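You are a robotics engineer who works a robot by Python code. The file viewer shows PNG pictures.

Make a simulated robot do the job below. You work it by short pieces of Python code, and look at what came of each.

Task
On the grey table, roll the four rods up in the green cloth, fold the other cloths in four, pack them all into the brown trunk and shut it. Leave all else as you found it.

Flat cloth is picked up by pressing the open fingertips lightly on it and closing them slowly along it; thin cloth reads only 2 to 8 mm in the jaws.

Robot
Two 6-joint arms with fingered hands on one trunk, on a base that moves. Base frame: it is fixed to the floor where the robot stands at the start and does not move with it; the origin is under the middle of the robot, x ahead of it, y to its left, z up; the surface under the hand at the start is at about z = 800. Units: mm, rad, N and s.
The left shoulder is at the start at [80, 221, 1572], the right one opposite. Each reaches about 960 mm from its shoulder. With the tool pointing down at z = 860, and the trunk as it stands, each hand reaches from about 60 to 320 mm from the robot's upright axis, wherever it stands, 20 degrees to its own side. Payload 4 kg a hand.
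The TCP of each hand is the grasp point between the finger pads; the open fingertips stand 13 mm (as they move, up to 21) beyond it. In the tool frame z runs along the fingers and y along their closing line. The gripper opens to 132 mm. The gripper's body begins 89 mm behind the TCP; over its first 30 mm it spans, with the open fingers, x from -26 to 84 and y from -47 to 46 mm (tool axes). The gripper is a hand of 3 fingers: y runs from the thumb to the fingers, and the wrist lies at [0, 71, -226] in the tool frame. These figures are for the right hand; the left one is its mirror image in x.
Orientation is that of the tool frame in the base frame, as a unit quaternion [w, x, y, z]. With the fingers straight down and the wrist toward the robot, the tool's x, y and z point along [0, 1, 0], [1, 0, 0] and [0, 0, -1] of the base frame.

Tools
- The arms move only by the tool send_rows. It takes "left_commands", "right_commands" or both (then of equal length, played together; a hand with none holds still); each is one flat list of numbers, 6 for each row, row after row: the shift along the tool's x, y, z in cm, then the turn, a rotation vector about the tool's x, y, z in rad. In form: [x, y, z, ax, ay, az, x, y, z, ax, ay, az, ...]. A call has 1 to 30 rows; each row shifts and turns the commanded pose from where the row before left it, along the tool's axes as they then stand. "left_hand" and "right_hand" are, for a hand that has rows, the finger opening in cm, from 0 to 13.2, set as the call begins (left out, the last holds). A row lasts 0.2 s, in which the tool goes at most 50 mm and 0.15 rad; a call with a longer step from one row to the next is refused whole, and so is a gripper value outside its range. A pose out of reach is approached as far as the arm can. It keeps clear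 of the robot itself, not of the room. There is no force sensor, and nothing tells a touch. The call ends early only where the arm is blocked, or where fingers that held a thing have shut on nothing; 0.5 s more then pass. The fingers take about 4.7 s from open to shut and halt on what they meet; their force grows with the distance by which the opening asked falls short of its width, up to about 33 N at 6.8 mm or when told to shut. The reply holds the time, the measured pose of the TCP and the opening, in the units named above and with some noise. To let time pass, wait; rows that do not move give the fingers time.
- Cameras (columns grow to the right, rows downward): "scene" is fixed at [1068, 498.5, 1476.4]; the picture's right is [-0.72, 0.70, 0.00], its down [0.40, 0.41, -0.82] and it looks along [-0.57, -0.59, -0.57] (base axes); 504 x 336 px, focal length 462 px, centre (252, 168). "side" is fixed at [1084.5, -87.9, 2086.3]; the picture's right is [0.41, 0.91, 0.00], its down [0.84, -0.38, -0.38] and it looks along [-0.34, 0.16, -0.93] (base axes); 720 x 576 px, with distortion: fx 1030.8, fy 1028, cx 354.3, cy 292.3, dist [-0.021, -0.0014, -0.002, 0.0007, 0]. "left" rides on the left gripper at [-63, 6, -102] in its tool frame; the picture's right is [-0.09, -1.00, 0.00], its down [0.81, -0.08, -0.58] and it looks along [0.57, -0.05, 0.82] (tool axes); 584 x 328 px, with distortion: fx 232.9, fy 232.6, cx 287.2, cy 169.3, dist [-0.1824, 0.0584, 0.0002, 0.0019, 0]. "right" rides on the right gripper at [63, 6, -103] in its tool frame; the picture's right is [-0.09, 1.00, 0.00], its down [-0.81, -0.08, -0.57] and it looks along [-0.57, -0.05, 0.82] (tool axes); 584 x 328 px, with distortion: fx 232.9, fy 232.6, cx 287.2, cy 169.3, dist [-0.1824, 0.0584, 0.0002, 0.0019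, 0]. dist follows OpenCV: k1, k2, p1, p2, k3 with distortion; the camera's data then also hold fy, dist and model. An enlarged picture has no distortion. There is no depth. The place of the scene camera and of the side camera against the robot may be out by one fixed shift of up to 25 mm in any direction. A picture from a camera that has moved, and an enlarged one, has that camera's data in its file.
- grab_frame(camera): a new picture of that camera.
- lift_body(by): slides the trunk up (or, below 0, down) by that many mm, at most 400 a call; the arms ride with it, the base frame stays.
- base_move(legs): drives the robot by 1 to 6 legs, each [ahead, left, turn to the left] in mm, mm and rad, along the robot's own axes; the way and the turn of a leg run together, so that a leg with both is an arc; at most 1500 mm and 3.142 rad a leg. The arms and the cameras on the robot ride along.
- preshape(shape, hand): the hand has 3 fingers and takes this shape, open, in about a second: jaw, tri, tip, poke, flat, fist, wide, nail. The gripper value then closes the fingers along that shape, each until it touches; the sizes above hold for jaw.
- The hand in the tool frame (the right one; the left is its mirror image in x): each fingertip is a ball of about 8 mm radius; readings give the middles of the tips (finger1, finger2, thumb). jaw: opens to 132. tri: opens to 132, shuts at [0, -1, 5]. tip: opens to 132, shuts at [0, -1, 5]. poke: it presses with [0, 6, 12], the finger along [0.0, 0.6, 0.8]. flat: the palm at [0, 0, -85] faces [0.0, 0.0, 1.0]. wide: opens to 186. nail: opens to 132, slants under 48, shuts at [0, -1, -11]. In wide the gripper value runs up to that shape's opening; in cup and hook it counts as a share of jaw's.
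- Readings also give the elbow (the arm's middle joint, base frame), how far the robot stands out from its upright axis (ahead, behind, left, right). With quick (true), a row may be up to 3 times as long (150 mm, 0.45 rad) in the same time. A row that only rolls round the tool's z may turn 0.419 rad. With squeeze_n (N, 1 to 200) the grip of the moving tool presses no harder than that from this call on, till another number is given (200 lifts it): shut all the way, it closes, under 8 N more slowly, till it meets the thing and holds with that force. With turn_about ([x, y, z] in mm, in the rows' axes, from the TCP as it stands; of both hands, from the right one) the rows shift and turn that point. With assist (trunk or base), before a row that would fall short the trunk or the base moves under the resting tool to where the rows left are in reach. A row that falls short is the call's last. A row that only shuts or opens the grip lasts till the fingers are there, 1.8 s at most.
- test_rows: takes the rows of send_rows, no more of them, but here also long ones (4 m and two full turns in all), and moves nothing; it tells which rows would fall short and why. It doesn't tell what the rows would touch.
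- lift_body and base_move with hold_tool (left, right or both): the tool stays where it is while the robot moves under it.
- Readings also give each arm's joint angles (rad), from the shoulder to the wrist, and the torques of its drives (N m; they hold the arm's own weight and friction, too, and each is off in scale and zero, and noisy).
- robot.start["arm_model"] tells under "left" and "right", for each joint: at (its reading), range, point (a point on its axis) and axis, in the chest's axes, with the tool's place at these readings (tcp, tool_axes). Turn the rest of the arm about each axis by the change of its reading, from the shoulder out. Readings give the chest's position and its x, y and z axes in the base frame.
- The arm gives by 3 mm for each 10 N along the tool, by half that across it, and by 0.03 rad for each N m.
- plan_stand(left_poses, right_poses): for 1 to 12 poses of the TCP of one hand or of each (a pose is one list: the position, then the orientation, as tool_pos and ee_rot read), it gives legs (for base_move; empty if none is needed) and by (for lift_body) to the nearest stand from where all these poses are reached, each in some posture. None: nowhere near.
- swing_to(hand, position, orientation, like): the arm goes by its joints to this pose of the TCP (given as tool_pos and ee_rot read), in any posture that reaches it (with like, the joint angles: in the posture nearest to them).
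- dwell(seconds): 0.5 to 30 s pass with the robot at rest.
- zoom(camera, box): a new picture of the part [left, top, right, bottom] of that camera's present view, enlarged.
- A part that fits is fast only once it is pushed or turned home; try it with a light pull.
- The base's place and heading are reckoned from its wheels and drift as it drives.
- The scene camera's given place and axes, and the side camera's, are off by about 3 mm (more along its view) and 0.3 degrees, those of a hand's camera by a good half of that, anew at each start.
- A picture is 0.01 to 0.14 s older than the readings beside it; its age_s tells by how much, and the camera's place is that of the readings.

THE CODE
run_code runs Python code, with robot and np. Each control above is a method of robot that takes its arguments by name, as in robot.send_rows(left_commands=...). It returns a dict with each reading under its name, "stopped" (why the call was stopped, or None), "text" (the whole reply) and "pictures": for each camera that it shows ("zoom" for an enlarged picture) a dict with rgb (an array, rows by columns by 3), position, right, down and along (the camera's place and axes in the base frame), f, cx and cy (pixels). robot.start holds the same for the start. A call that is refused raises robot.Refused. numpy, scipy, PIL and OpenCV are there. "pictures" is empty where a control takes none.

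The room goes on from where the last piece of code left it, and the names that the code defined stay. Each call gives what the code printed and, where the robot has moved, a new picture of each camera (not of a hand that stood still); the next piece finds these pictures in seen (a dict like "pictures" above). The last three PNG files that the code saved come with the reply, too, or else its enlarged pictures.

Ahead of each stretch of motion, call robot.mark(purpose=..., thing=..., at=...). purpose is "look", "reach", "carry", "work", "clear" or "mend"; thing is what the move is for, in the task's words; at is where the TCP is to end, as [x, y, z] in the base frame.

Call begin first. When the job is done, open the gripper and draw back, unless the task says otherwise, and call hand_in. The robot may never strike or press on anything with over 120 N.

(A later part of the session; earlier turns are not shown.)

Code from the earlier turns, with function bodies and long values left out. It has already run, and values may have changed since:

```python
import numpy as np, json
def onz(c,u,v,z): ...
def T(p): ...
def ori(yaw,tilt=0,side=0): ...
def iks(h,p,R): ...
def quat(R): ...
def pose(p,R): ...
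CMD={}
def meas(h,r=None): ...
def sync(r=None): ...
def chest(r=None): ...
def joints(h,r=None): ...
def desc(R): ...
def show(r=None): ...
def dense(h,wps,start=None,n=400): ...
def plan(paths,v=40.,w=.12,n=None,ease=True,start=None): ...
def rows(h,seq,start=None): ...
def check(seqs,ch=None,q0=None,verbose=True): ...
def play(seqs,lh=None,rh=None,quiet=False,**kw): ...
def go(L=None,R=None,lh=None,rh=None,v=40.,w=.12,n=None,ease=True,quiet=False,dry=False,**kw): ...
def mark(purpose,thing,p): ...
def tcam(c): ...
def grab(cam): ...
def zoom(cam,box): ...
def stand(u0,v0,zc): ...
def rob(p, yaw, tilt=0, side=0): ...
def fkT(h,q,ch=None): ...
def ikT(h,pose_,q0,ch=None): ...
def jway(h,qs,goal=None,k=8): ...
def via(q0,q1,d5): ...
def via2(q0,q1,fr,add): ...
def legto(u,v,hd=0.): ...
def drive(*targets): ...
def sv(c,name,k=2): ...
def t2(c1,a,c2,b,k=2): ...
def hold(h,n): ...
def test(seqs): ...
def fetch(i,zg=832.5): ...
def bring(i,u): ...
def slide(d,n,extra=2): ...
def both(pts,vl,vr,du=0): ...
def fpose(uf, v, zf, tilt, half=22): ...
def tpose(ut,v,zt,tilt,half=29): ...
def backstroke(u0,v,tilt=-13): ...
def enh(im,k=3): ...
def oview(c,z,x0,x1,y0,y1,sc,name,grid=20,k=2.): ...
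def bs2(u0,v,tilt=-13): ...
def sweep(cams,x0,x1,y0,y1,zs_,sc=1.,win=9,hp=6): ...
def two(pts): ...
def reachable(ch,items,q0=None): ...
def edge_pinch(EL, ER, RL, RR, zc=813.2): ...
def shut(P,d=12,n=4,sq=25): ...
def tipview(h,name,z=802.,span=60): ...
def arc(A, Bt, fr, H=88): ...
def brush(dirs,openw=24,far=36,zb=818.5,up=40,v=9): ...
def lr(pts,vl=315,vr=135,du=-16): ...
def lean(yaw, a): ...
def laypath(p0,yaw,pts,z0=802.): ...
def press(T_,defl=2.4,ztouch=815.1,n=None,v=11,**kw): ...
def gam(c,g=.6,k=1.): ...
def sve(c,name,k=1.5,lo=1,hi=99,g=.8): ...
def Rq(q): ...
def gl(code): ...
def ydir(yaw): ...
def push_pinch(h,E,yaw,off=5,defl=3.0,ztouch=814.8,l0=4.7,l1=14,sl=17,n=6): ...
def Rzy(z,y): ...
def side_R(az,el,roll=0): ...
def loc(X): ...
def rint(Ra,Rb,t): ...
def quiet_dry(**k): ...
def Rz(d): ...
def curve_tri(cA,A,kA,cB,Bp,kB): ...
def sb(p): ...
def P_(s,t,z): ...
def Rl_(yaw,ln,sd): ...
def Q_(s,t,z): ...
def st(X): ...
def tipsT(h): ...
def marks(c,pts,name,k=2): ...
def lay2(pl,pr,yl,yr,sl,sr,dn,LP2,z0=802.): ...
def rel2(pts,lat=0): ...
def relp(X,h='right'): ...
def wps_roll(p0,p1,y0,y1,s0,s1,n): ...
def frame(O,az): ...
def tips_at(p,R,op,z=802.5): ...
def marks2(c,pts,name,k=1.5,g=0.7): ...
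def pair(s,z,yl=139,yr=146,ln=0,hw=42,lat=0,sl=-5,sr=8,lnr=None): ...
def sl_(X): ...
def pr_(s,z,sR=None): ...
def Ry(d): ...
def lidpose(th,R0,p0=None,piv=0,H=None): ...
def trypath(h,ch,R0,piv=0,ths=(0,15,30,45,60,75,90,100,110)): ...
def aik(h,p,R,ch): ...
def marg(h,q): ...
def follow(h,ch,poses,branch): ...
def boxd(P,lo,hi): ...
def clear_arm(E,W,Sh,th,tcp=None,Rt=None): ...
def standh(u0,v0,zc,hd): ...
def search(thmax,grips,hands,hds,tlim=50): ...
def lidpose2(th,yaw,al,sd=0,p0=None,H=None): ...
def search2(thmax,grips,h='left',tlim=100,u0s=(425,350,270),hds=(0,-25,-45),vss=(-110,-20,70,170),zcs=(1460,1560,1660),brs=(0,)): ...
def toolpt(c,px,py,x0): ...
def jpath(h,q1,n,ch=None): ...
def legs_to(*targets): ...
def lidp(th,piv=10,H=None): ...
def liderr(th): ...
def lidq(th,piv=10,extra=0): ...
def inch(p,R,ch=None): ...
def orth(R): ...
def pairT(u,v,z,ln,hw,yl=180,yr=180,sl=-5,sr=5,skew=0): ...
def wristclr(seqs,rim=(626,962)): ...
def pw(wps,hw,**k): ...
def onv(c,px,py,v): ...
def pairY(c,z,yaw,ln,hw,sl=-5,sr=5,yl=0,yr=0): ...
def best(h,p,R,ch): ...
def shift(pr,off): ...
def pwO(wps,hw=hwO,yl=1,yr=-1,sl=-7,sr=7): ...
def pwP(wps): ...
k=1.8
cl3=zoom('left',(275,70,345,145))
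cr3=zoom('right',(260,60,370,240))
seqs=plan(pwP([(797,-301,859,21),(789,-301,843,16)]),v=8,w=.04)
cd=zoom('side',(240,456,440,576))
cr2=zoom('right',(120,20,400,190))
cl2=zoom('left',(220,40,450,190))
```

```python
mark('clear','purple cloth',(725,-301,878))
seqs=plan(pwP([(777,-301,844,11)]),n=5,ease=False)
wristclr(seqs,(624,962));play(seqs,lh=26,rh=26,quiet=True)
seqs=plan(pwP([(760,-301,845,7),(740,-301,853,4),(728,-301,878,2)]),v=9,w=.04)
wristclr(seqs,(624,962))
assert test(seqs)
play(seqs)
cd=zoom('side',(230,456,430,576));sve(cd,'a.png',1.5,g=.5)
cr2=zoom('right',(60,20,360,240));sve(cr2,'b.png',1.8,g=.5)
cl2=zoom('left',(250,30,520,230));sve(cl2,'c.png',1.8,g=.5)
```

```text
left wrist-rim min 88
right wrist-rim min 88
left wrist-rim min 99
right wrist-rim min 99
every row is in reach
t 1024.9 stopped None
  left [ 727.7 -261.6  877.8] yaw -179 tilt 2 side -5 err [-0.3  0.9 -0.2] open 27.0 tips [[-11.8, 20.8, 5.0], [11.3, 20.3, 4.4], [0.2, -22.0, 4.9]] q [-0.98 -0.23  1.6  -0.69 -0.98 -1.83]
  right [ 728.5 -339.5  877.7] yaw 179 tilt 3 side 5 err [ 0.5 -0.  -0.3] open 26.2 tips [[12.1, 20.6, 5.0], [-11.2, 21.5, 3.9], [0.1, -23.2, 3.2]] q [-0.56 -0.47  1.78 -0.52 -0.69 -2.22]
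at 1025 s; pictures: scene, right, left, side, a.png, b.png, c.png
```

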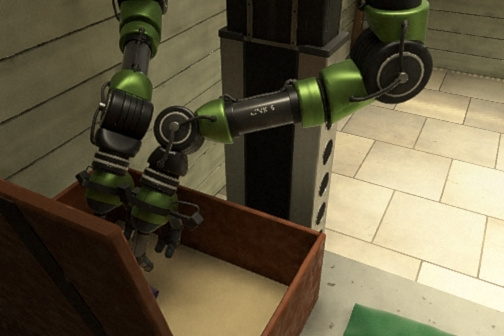

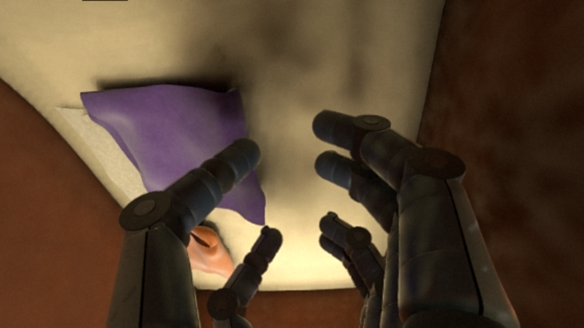

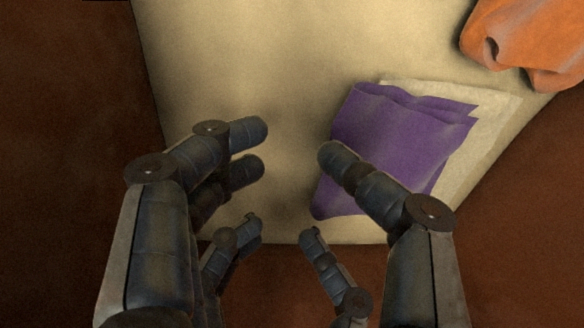

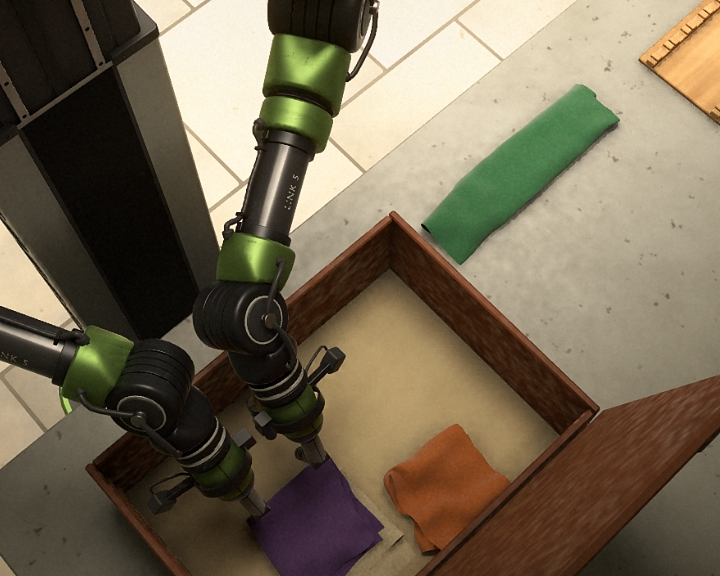

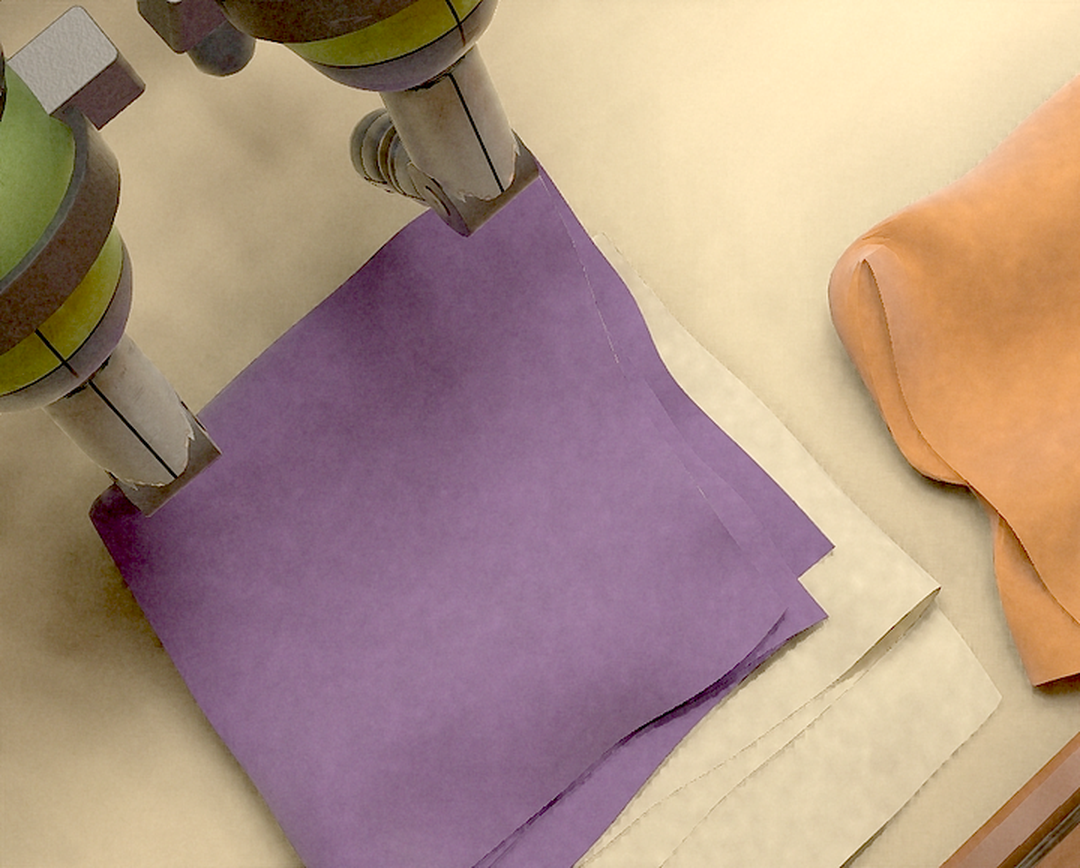

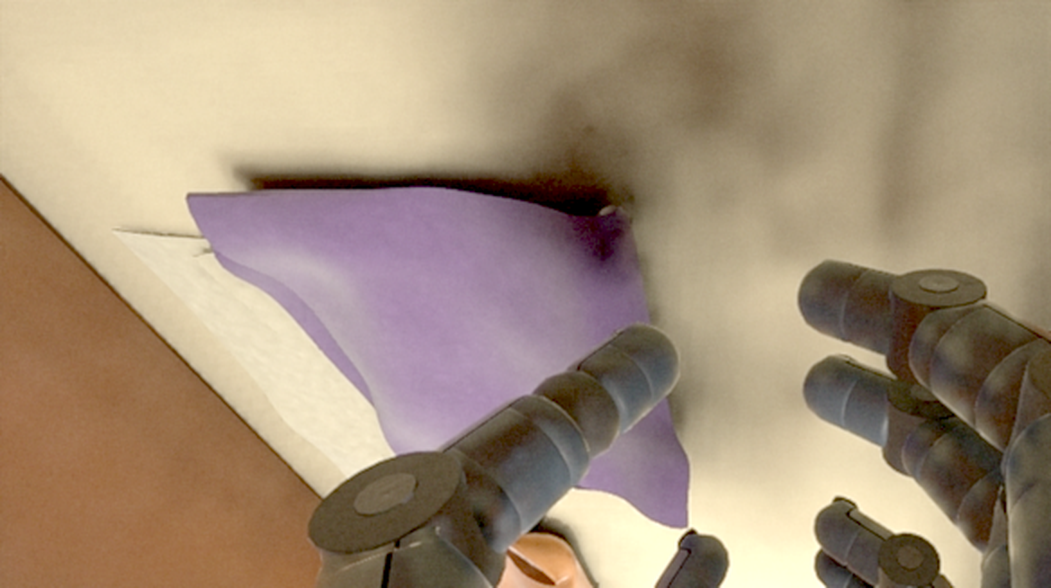

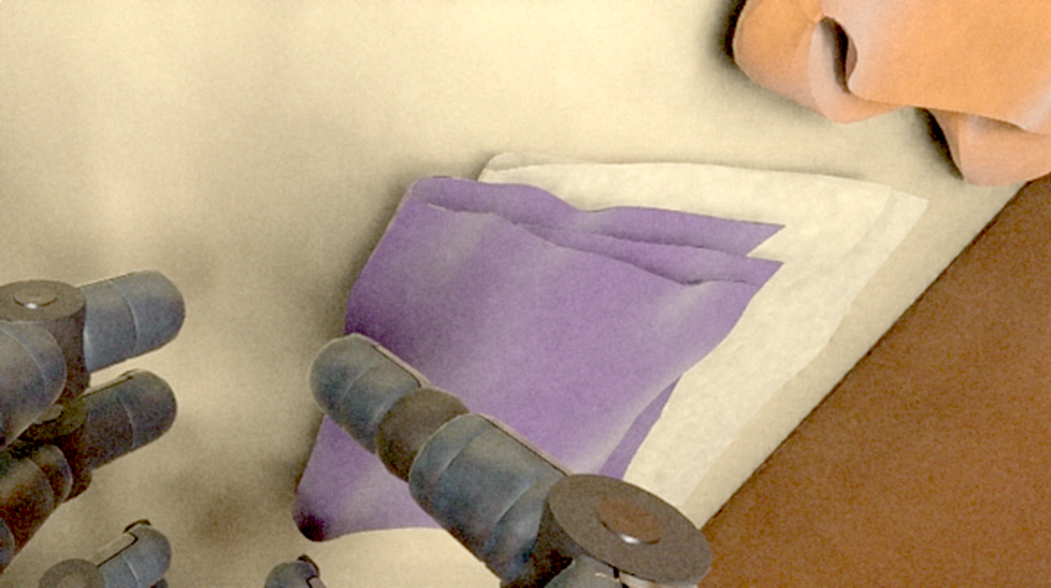

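```python
for zc in (1480,1500,1520):
    s=''
    for z,ln in ((816,-1),(1080,15)):
        a,b=pairY((740,950),z,180,ln,45,-4,4)
        for h,(p,R) in zip(('left','right'),(a,b)):
            o=best(h,p,R,stand(155,950,zc)); s+=' | '+(h[0]+' %.2f j%d q5 %.2f q3 %.2f el%d'%(o[0],o[3].argmin()+1,o[1][4],o[1][2],o[2][2]) if o else 'none')
    print(zc,s)
mark('reach','pink cloth',(740,950,816))
W=[pairY((738,-296),965,180,2,39,-5,5),pairY((850,-236),1040,180,0,45,-4,4)]
seqs=plan({'left':[w[0] for w in W],'right':[w[1] for w in W]},v=42,w=.1)
check(seqs);assert test(seqs)
print(legs_to((155,950,0)))
```

```text
1480  | l 0.35 j6 q5 -0.77 q3 1.16 el1128 | r 0.35 j6 q5 -0.77 q3 1.16 el1128 | l 0.24 j6 q5 -1.24 q3 1.97 el1119 | r 0.25 j6 q5 -1.24 q3 1.97 el1119
1500  | l 0.38 j6 q5 -0.70 q3 1.07 el1151 | r 0.38 j6 q5 -0.70 q3 1.07 el1151 | l 0.26 j6 q5 -1.18 q3 1.94 el1136 | r 0.26 j6 q5 -1.18 q3 1.94 el1136
1520  | l 0.41 j6 q5 -0.63 q3 0.97 el1175 | r 0.41 j6 q5 -0.63 q3 0.97 el1175 | l 0.28 j6 q5 -1.13 q3 1.90 el1154 | r 0.28 j6 q5 -1.13 q3 1.90 el1154
left 8 rows; ik err 0.0 margins [0.9  0.89 0.56 2.2  0.78 0.4 ] max dq 0.15 end [-0.51 -0.11  1.98 -0.29 -1.23 -2.6 ]
right 8 rows; ik err 0.0 margins [1.33 0.66 0.46 2.4  0.79 0.39] max dq 0.11 end [-0.49 -0.12  1.99 -0.28 -1.22 -2.61]
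every row is in reach
[[-260.2615482979754, 1184.764191903155, 0.00015926535897928766]]
at 1025 s; pictures: scene, side
```

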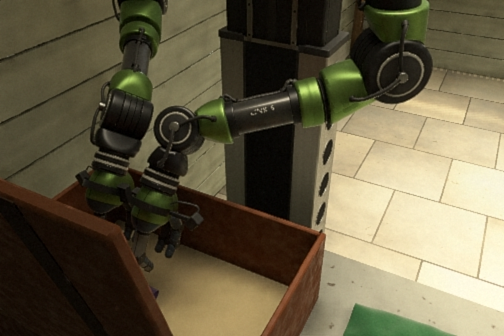

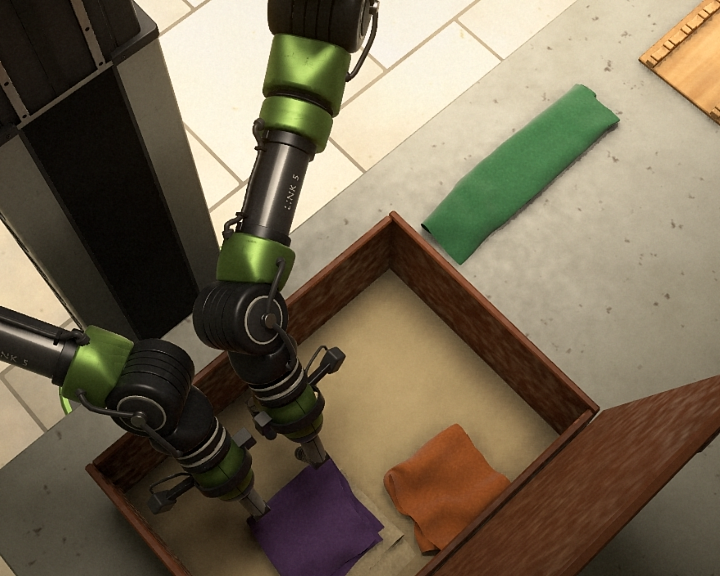

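```python
play(seqs,lh=46,rh=46,quiet=True)
r=robot.base_move(legs=legs_to((155,940,0)));sync(r);print(r['stopped'],r['robot x, y, heading'])
r=robot.lift_body(by=-58);sync(r);show(r);print(chest()[0].round(0))
W=[pairY((728,950),925,180,0,45,-4,4)]
seqs=plan({'left':[w[0] for w in W],'right':[w[1] for w in W]},v=42,w=.1)
check(seqs);assert test(seqs)
play(seqs)
cr=grab('right');cl=grab('left')
oview(cr,806,570,830,820,1080,3.4,'a.png',k=0);oview(cl,806,570,830,820,1080,3.4,'b.png',k=0)
```

```text
None [-161.2, 956.3, 0.331]
t 1035.5 stopped None
  left [ 577.5 1009.5  982.5] yaw -179 tilt 0 side -4 err [0. 0. 0.] open 46.0 tips [[-11.6, 30.5, 4.9], [11.8, 30.7, 5.6], [0.3, -31.8, 4.2]] q [-0.52 -0.12  2.   -0.29 -1.23 -2.59]
  right [578.9 919.5 982.3] yaw -179 tilt -0 side 4 err [0. 0. 0.] open 45.2 tips [[11.5, 31.7, 5.8], [-12.4, 31.3, 4.1], [0.2, -32.2, 4.1]] q [-0.5  -0.13  2.   -0.29 -1.23 -2.6 ]
[ 142.  961. 1520.]
left 6 rows; ik err 0.0 margins [1.37 1.07 0.63 2.59 0.8  0.32] max dq 0.15 end [-0.39  0.26  1.37 -0.22 -0.96 -2.68]
right 6 rows; ik err 0.0 margins [1.39 1.05 0.62 2.59 0.8  0.26] max dq 0.14 end [-0.31  0.21  1.43 -0.19 -0.97 -2.74]
every row is in reach
t 1037.7 stopped None
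  left [728.3 994.7 923.7] yaw -180 tilt -0 side -4 err [ 0.3 -0.3 -1.3] open 46.2 tips [[-11.6, 30.5, 4.9], [11.8, 30.7, 5.6], [0.3, -31.8, 4.2]] q [-0.39  0.24  1.4  -0.23 -0.97 -2.67]
  right [728.3 905.1 924.6] yaw -180 tilt -0 side 4 err [ 0.3  0.1 -0.4] open 45.2 tips [[11.5, 31.7, 5.8], [-12.4, 31.3, 4.1], [0.2, -32.2, 4.1]] q [-0.31  0.2   1.45 -0.19 -0.98 -2.74]
at 1038 s; pictures: scene, right, left, side, a.png, b.png
```

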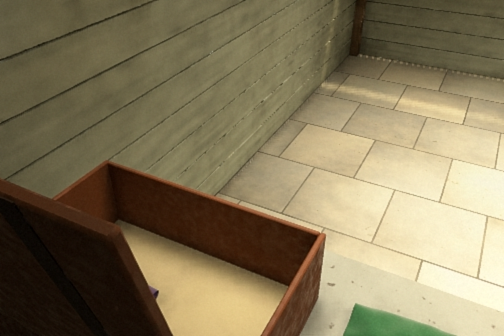

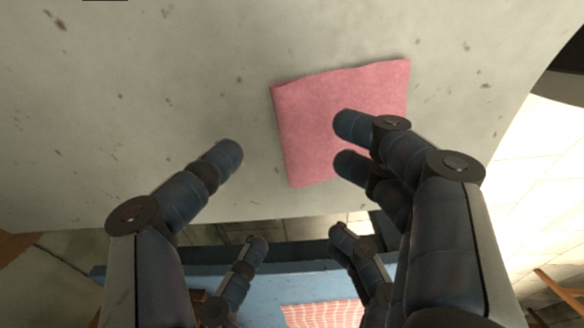

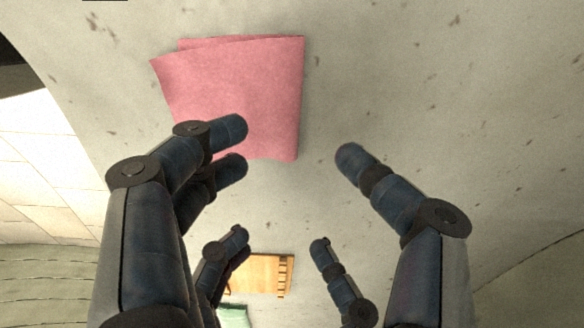

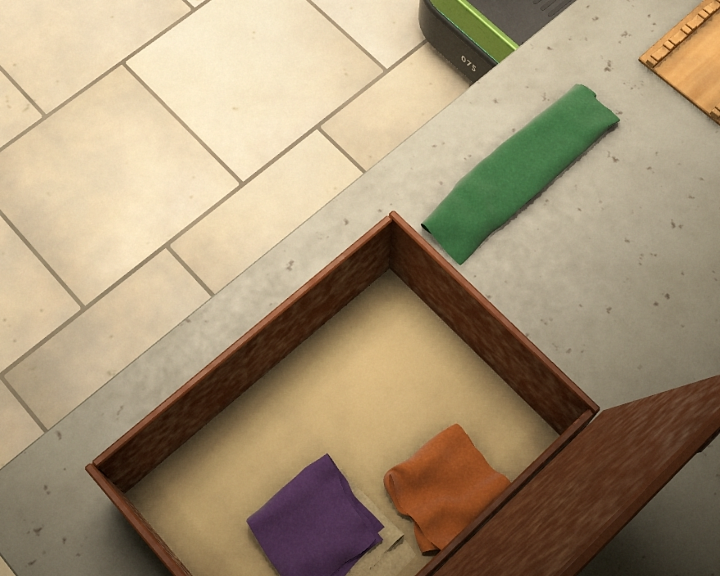

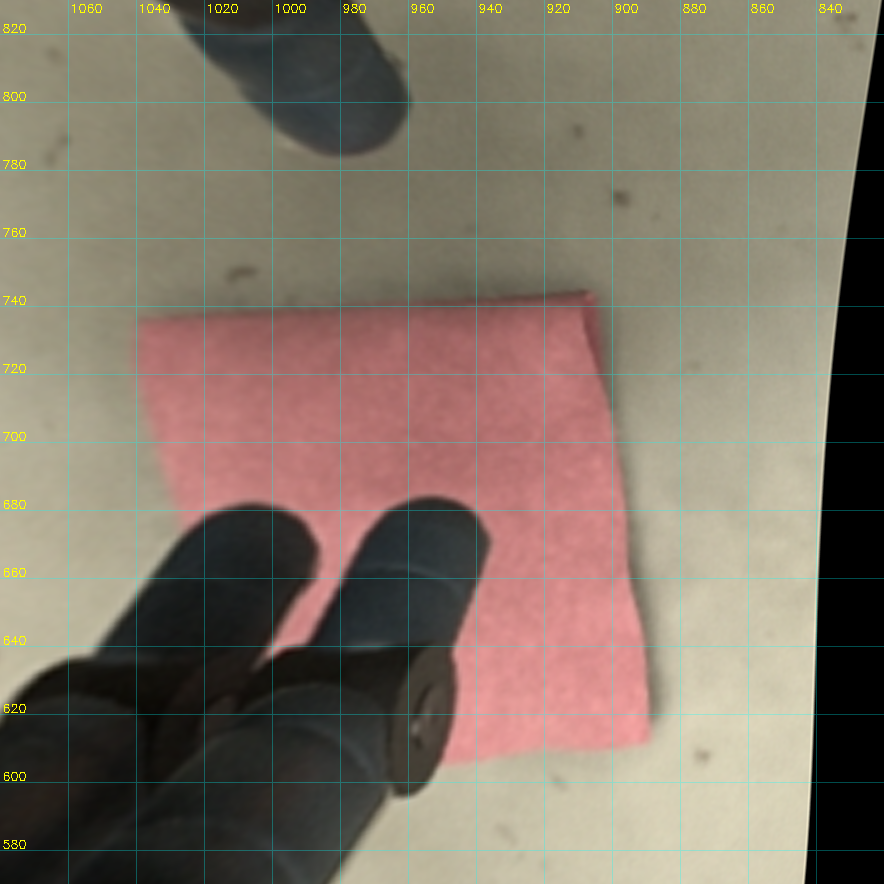

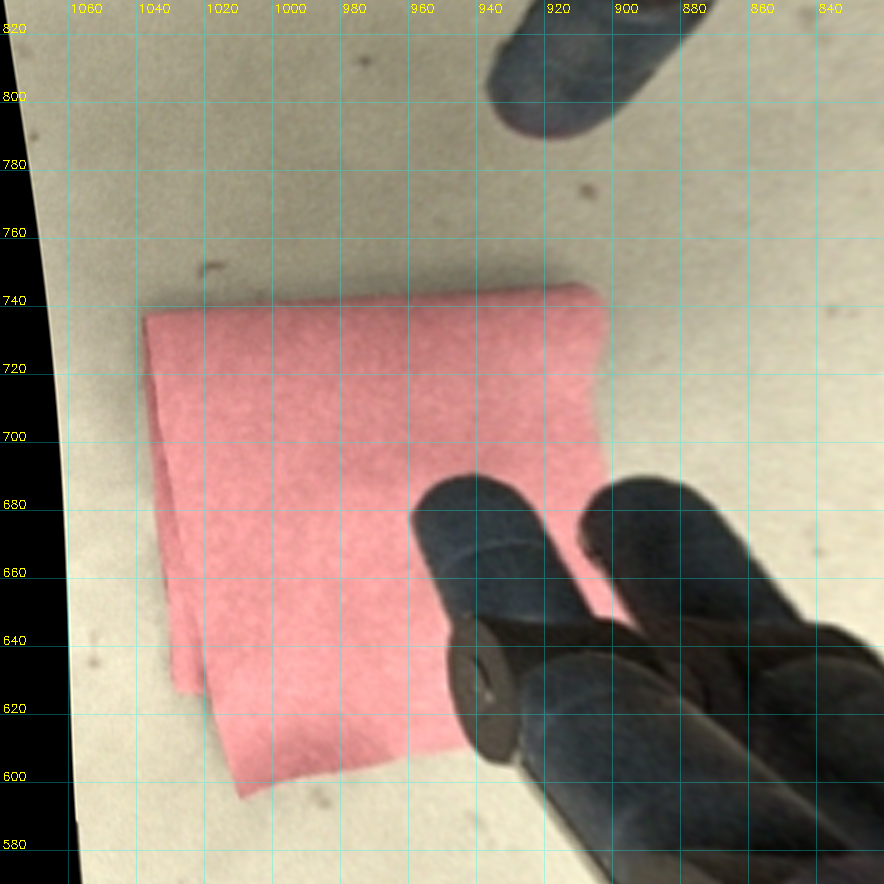

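```python
hwK=40.
aK,bK=pairY((723,966.5),834,183,-2.5,hwK,-4,4,0,0)
seqs=plan({'left':[aK],'right':[bK]},v=25)
check(seqs);assert test(seqs)
play(seqs)
cr=grab('right');cl=grab('left')
tp=np.vstack([tipsT('left'),tipsT('right')]);print(tp.round(1));tp[:,2]=805
marks(cr,tp,'a.png');marks(cl,tp,'b.png')
```

```text
left 6 rows; ik err 0.0 margins [1.48 1.41 1.01 2.58 1.06 0.33] max dq 0.08 end [-0.37  0.3   1.04 -0.29 -0.74 -2.56]
right 6 rows; ik err 0.0 margins [1.53 1.37 1.01 2.66 1.06 0.27] max dq 0.10 end [-0.34  0.3   1.05 -0.2  -0.72 -2.7 ]
every row is in reach
t 1039.5 stopped None
  left [ 720.7 1006.7  832.9] yaw -177 tilt -2 side -4 err [-0.3  0.2 -1.1] open 46.2 tips [[-11.6, 30.5, 4.9], [11.8, 30.7, 5.6], [0.3, -31.8, 4.2]] q [-0.37  0.29  1.07 -0.29 -0.74 -2.56]
  right [725.5 927.8 834. ] yaw -177 tilt -3 side 4 err [0.4 1.3 0. ] open 45.2 tips [[11.5, 31.7, 5.8], [-12.4, 31.3, 4.1], [0.2, -32.2, 4.1]] q [-0.35  0.29  1.07 -0.21 -0.72 -2.69]
[[ 689.5 1016.5  828.5]
 [ 690.4  993.1  829.4]
 [ 752.2 1007.5  827.4]
 [ 694.2  915.1  828.8]
 [ 693.5  938.8  832. ]
 [ 757.5  929.5  828.6]]
at 1040 s; pictures: scene, right, left, side, a.png, b.png
```

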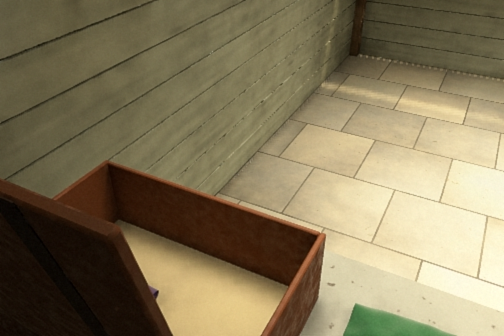

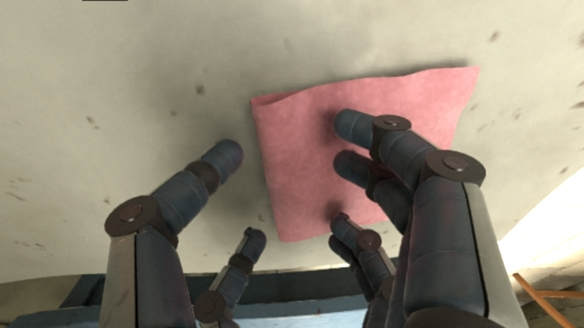

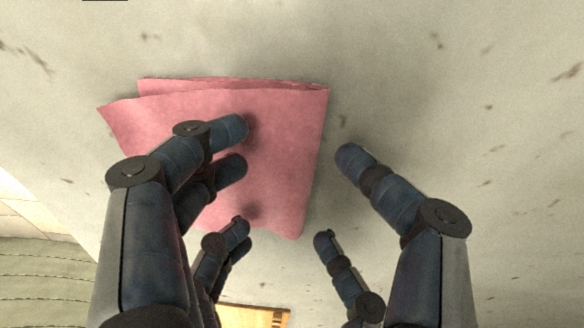

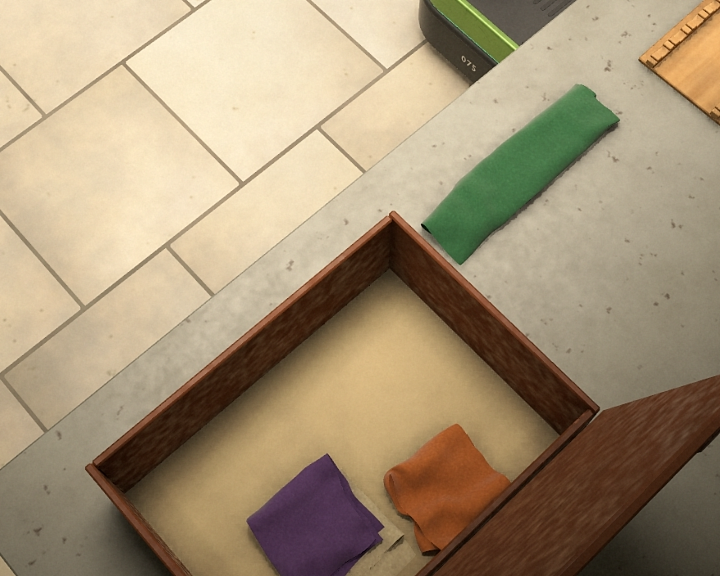

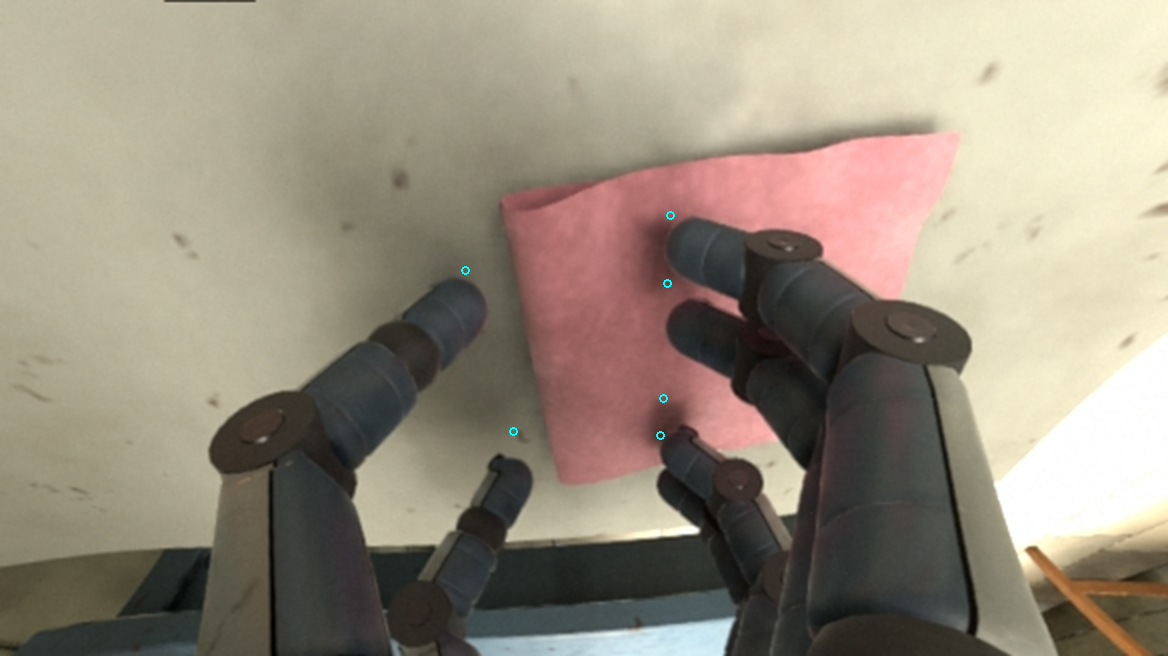

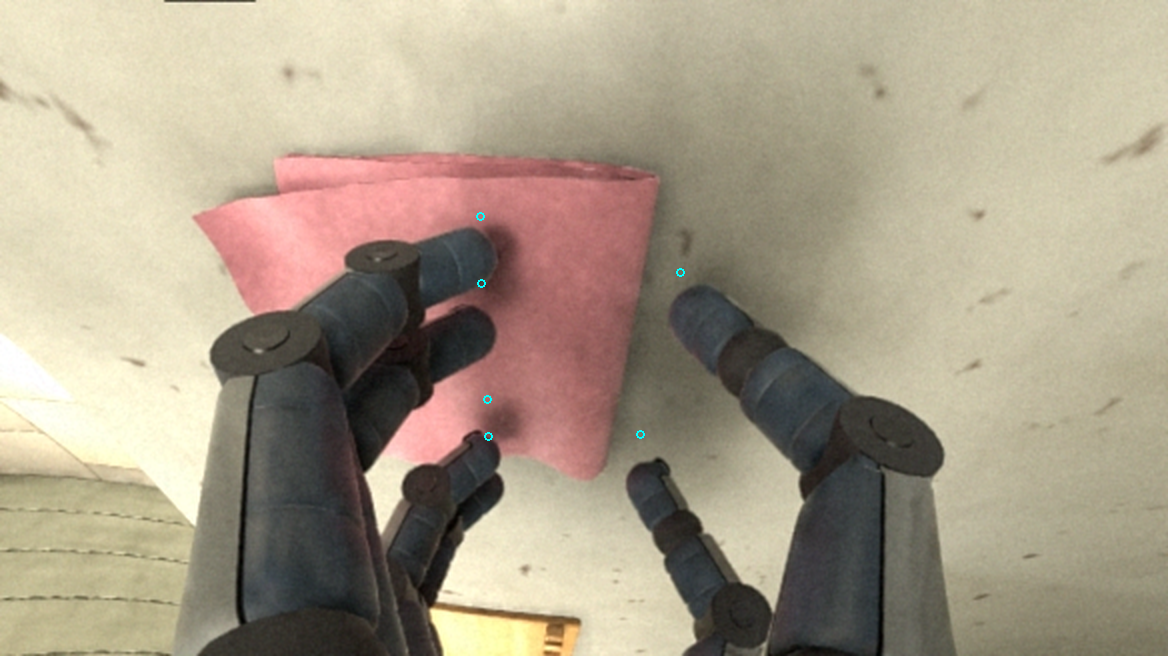

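```python
aK,bK=pairY((722,966.3),834,183,-2.5,hwK,-4,4,0,0)
press({'left':(aK[0][0],aK[0][1],aK[1]),'right':(bK[0][0],bK[0][1],bK[1])},defl=1.9,ztouch=815.6)
d={h:22*np.r_[CMD[h][1][:2,1]/np.linalg.norm(CMD[h][1][:2,1]),0] for h in CMD}
play(slide(d,8,2),lh=0,rh=0,squeeze_n=25)
cr=grab('right');cl=grab('left');sve(cr,'a.png',1.8,g=.7);sve(cl,'b.png',1.8,g=.7)
```

```text
left free [-0.3  0.2 -1.1] cmd z 814.8 meas [ 720.8 1005.8  816.1] give 2.4
right free [0.4 1.3 0. ] cmd z 813.7 meas [725.  926.1 816. ] give 2.3
t 1043.3 stopped None
  left [ 699.3 1004.   817.4] yaw -177 tilt -2 side -4 err [ 1.1 -0.8  2.6] open 1.0 tips [[-12.1, 7.5, 5.2], [12.5, 8.3, 6.2], [0.4, -14.4, 5.0]] q [-0.39  0.25  1.08 -0.32 -0.72 -2.52]
  right [704.5 926.1 816.5] yaw -177 tilt -2 side 4 err [2.8 2.2 2.8] open 0.0 tips [[12.1, 4.9, 5.2], [-11.8, 4.6, 6.0], [0.2, -9.0, 5.8]] q [-0.36  0.24  1.08 -0.23 -0.69 -2.66]
at 1044 s; pictures: scene, right, left, side, a.png, b.png
```

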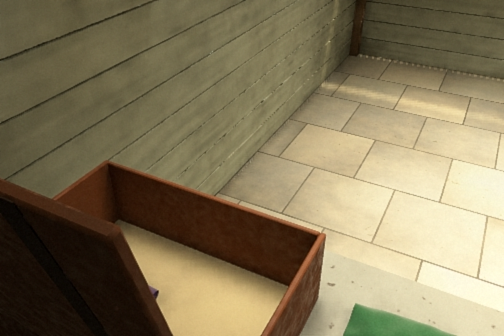

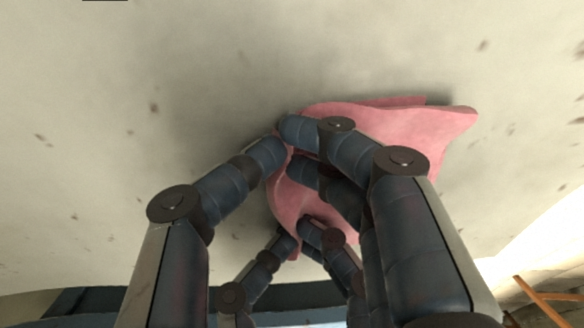

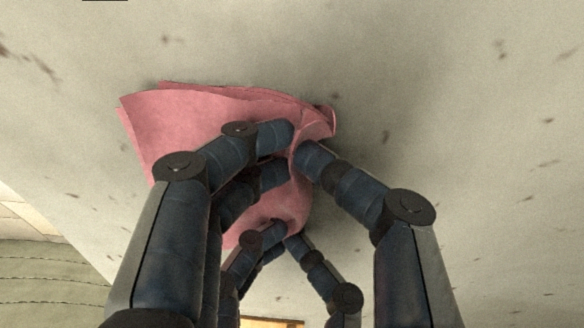

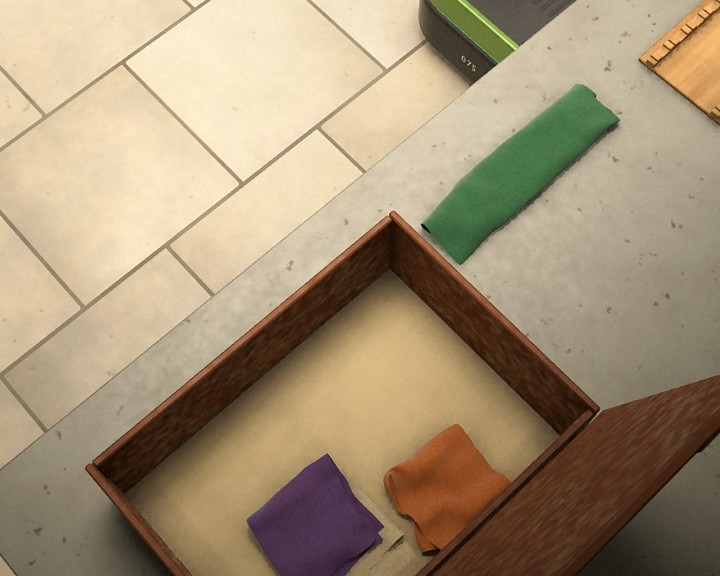

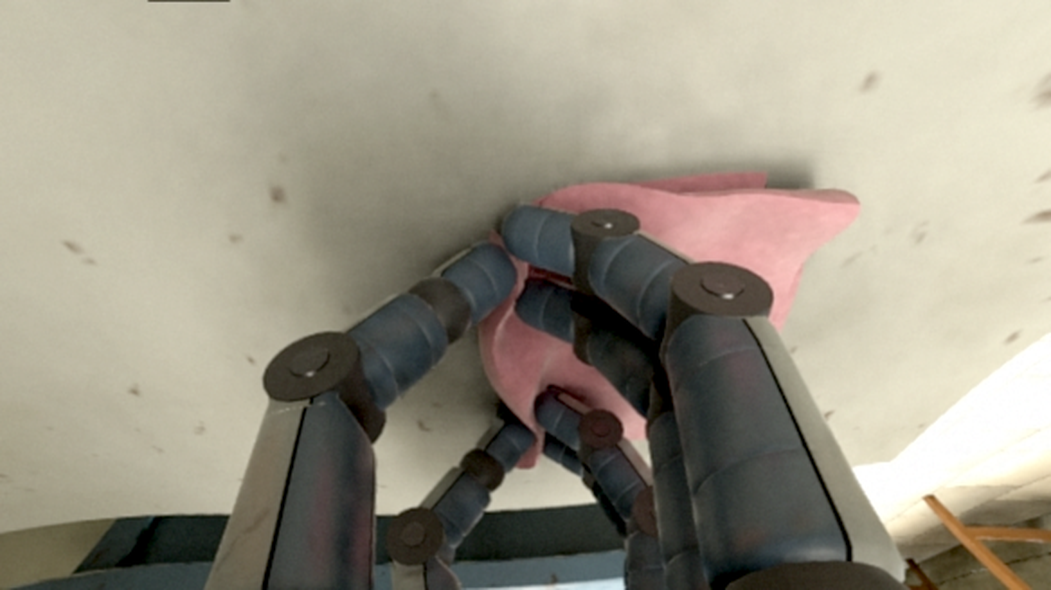

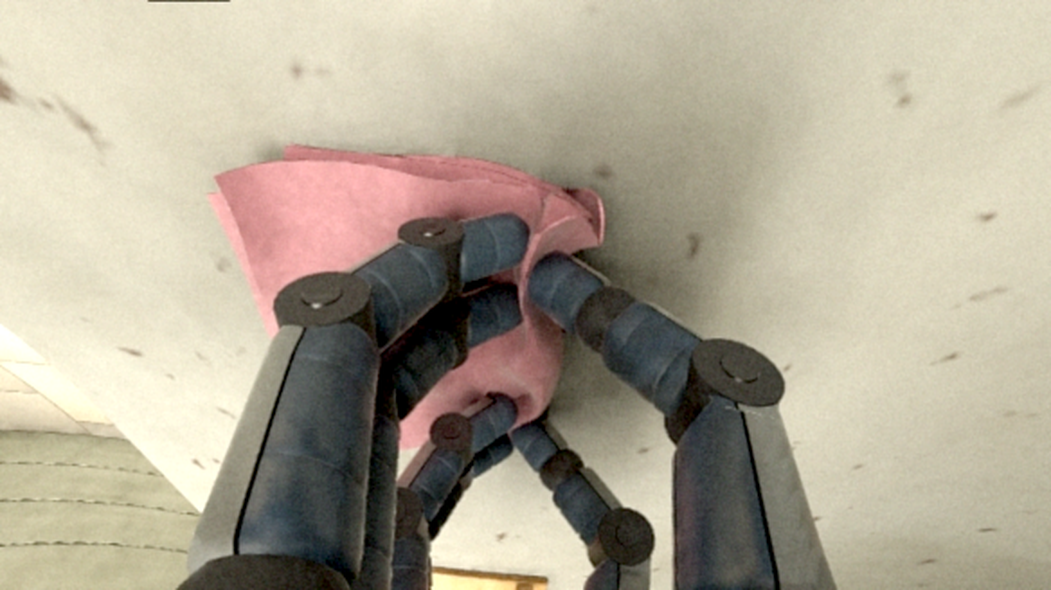

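```python
cr2=zoom('right',(230,90,370,270));sve(cr2,'a.png',2.6,g=.7)
cl2=zoom('left',(220,80,370,260));sve(cl2,'b.png',2.6,g=.7)
cr3=zoom('right',(250,100,330,170));sve(cr3,'c.png',2,g=.7)
```

```text
at 1044 s; pictures: a.png, b.png, c.png
```

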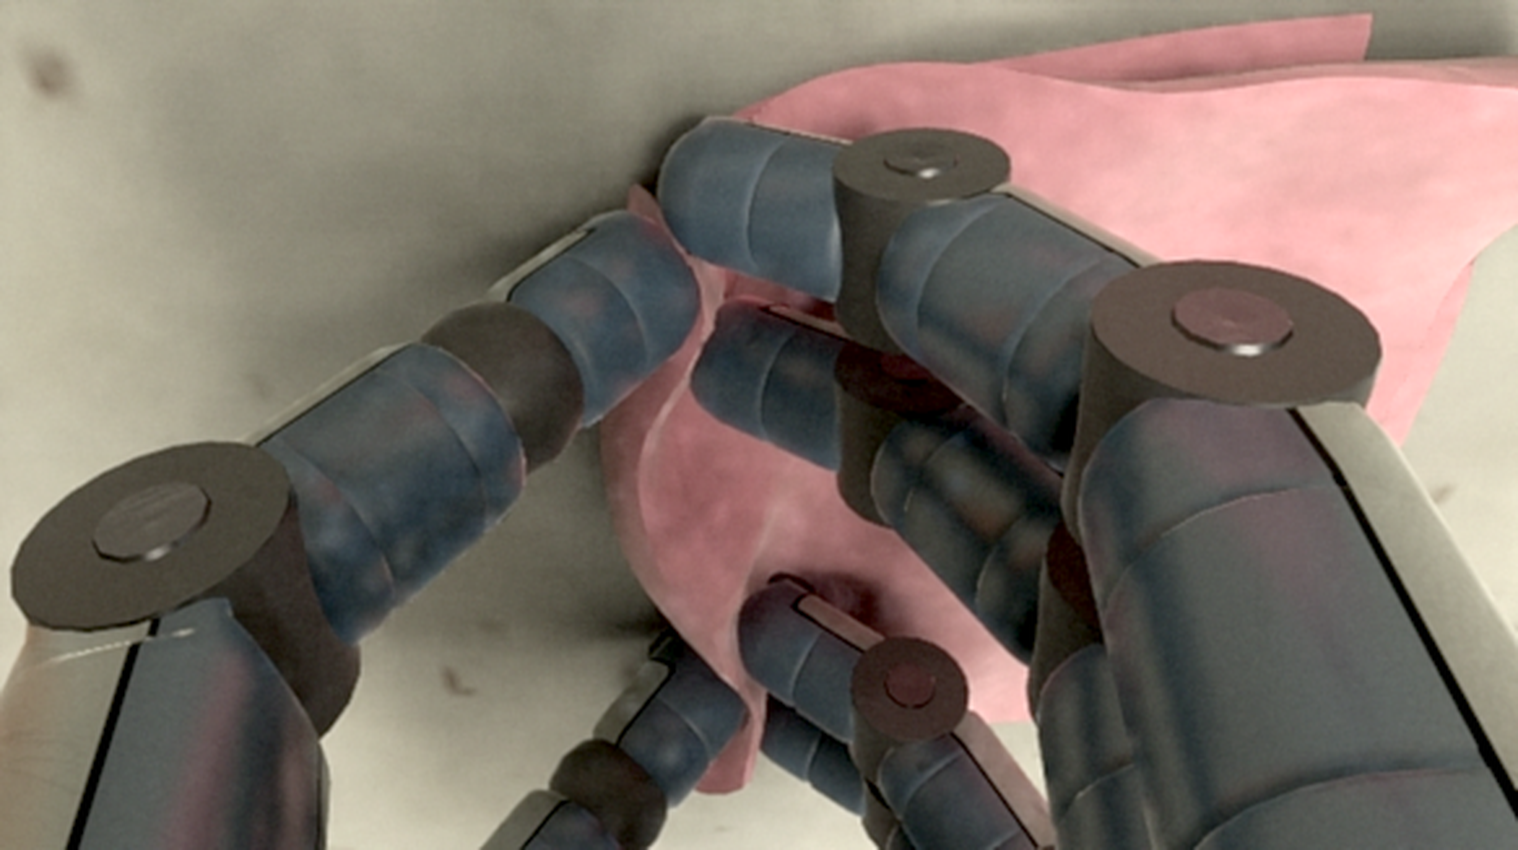

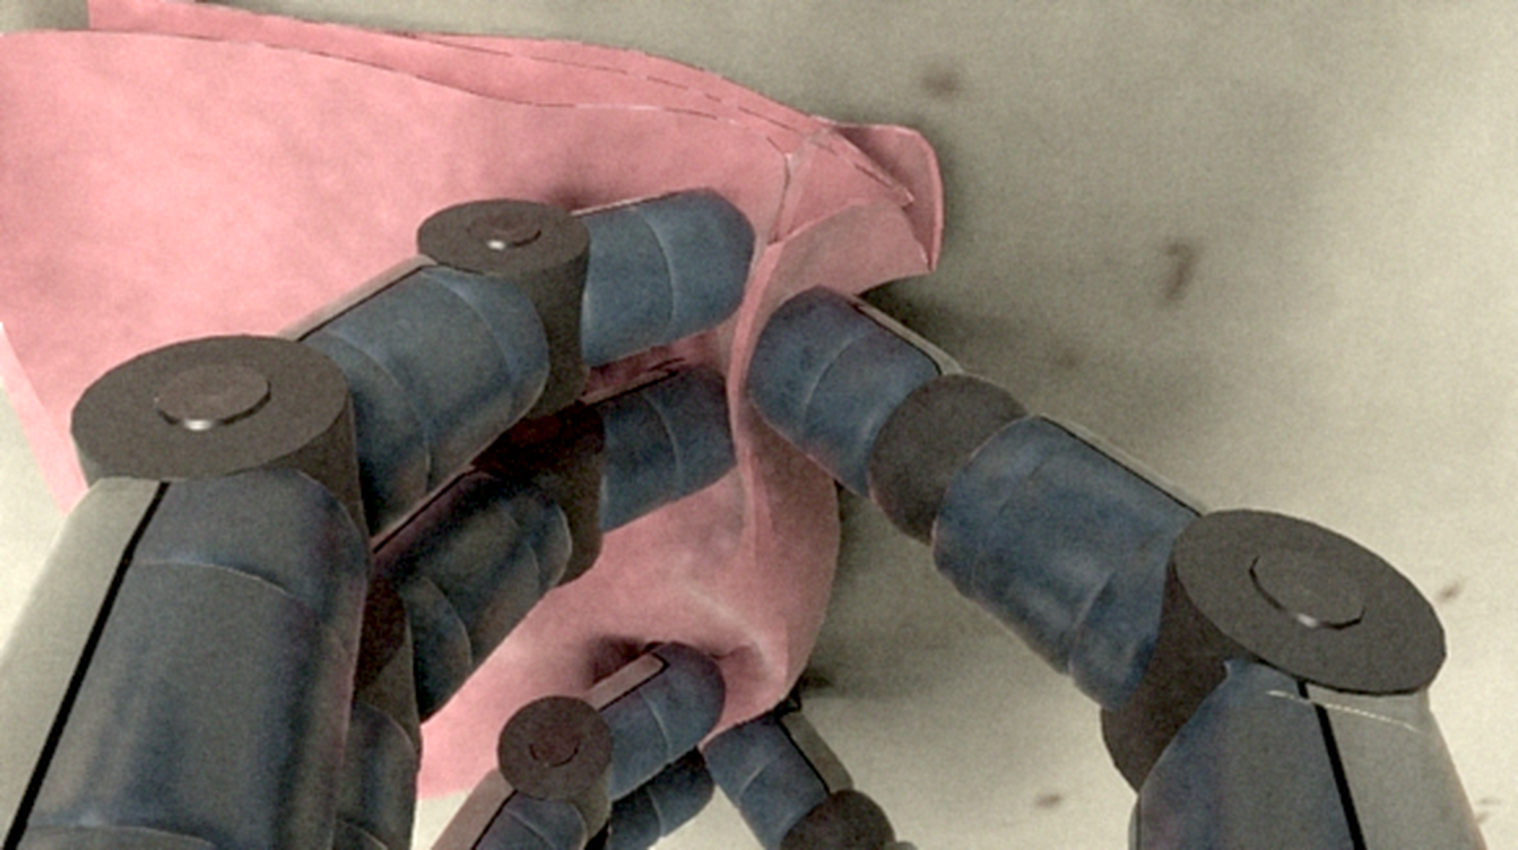

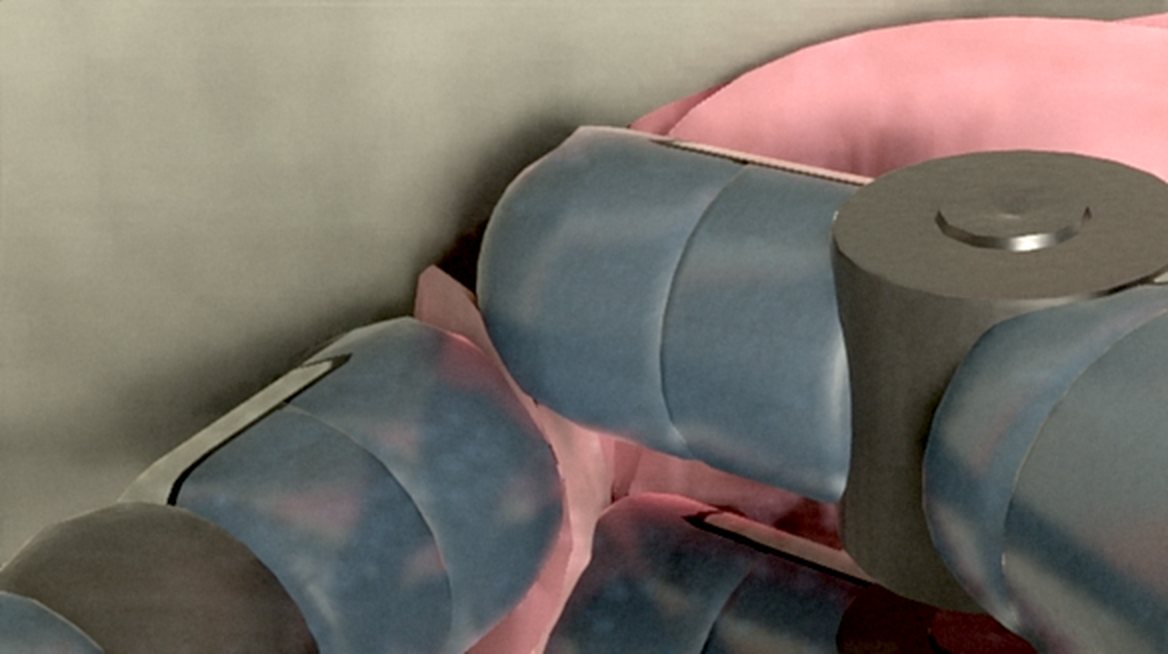

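```python
oview(cr,804,560,760,870,1060,4.4,'a.png',k=0);oview(cl,804,560,760,870,1060,4.4,'b.png',k=0)
cl3=zoom('left',(100,70,240,190));sve(cl3,'c.png',2,g=.9)
```

```text
at 1044 s; pictures: a.png, b.png, c.png
```

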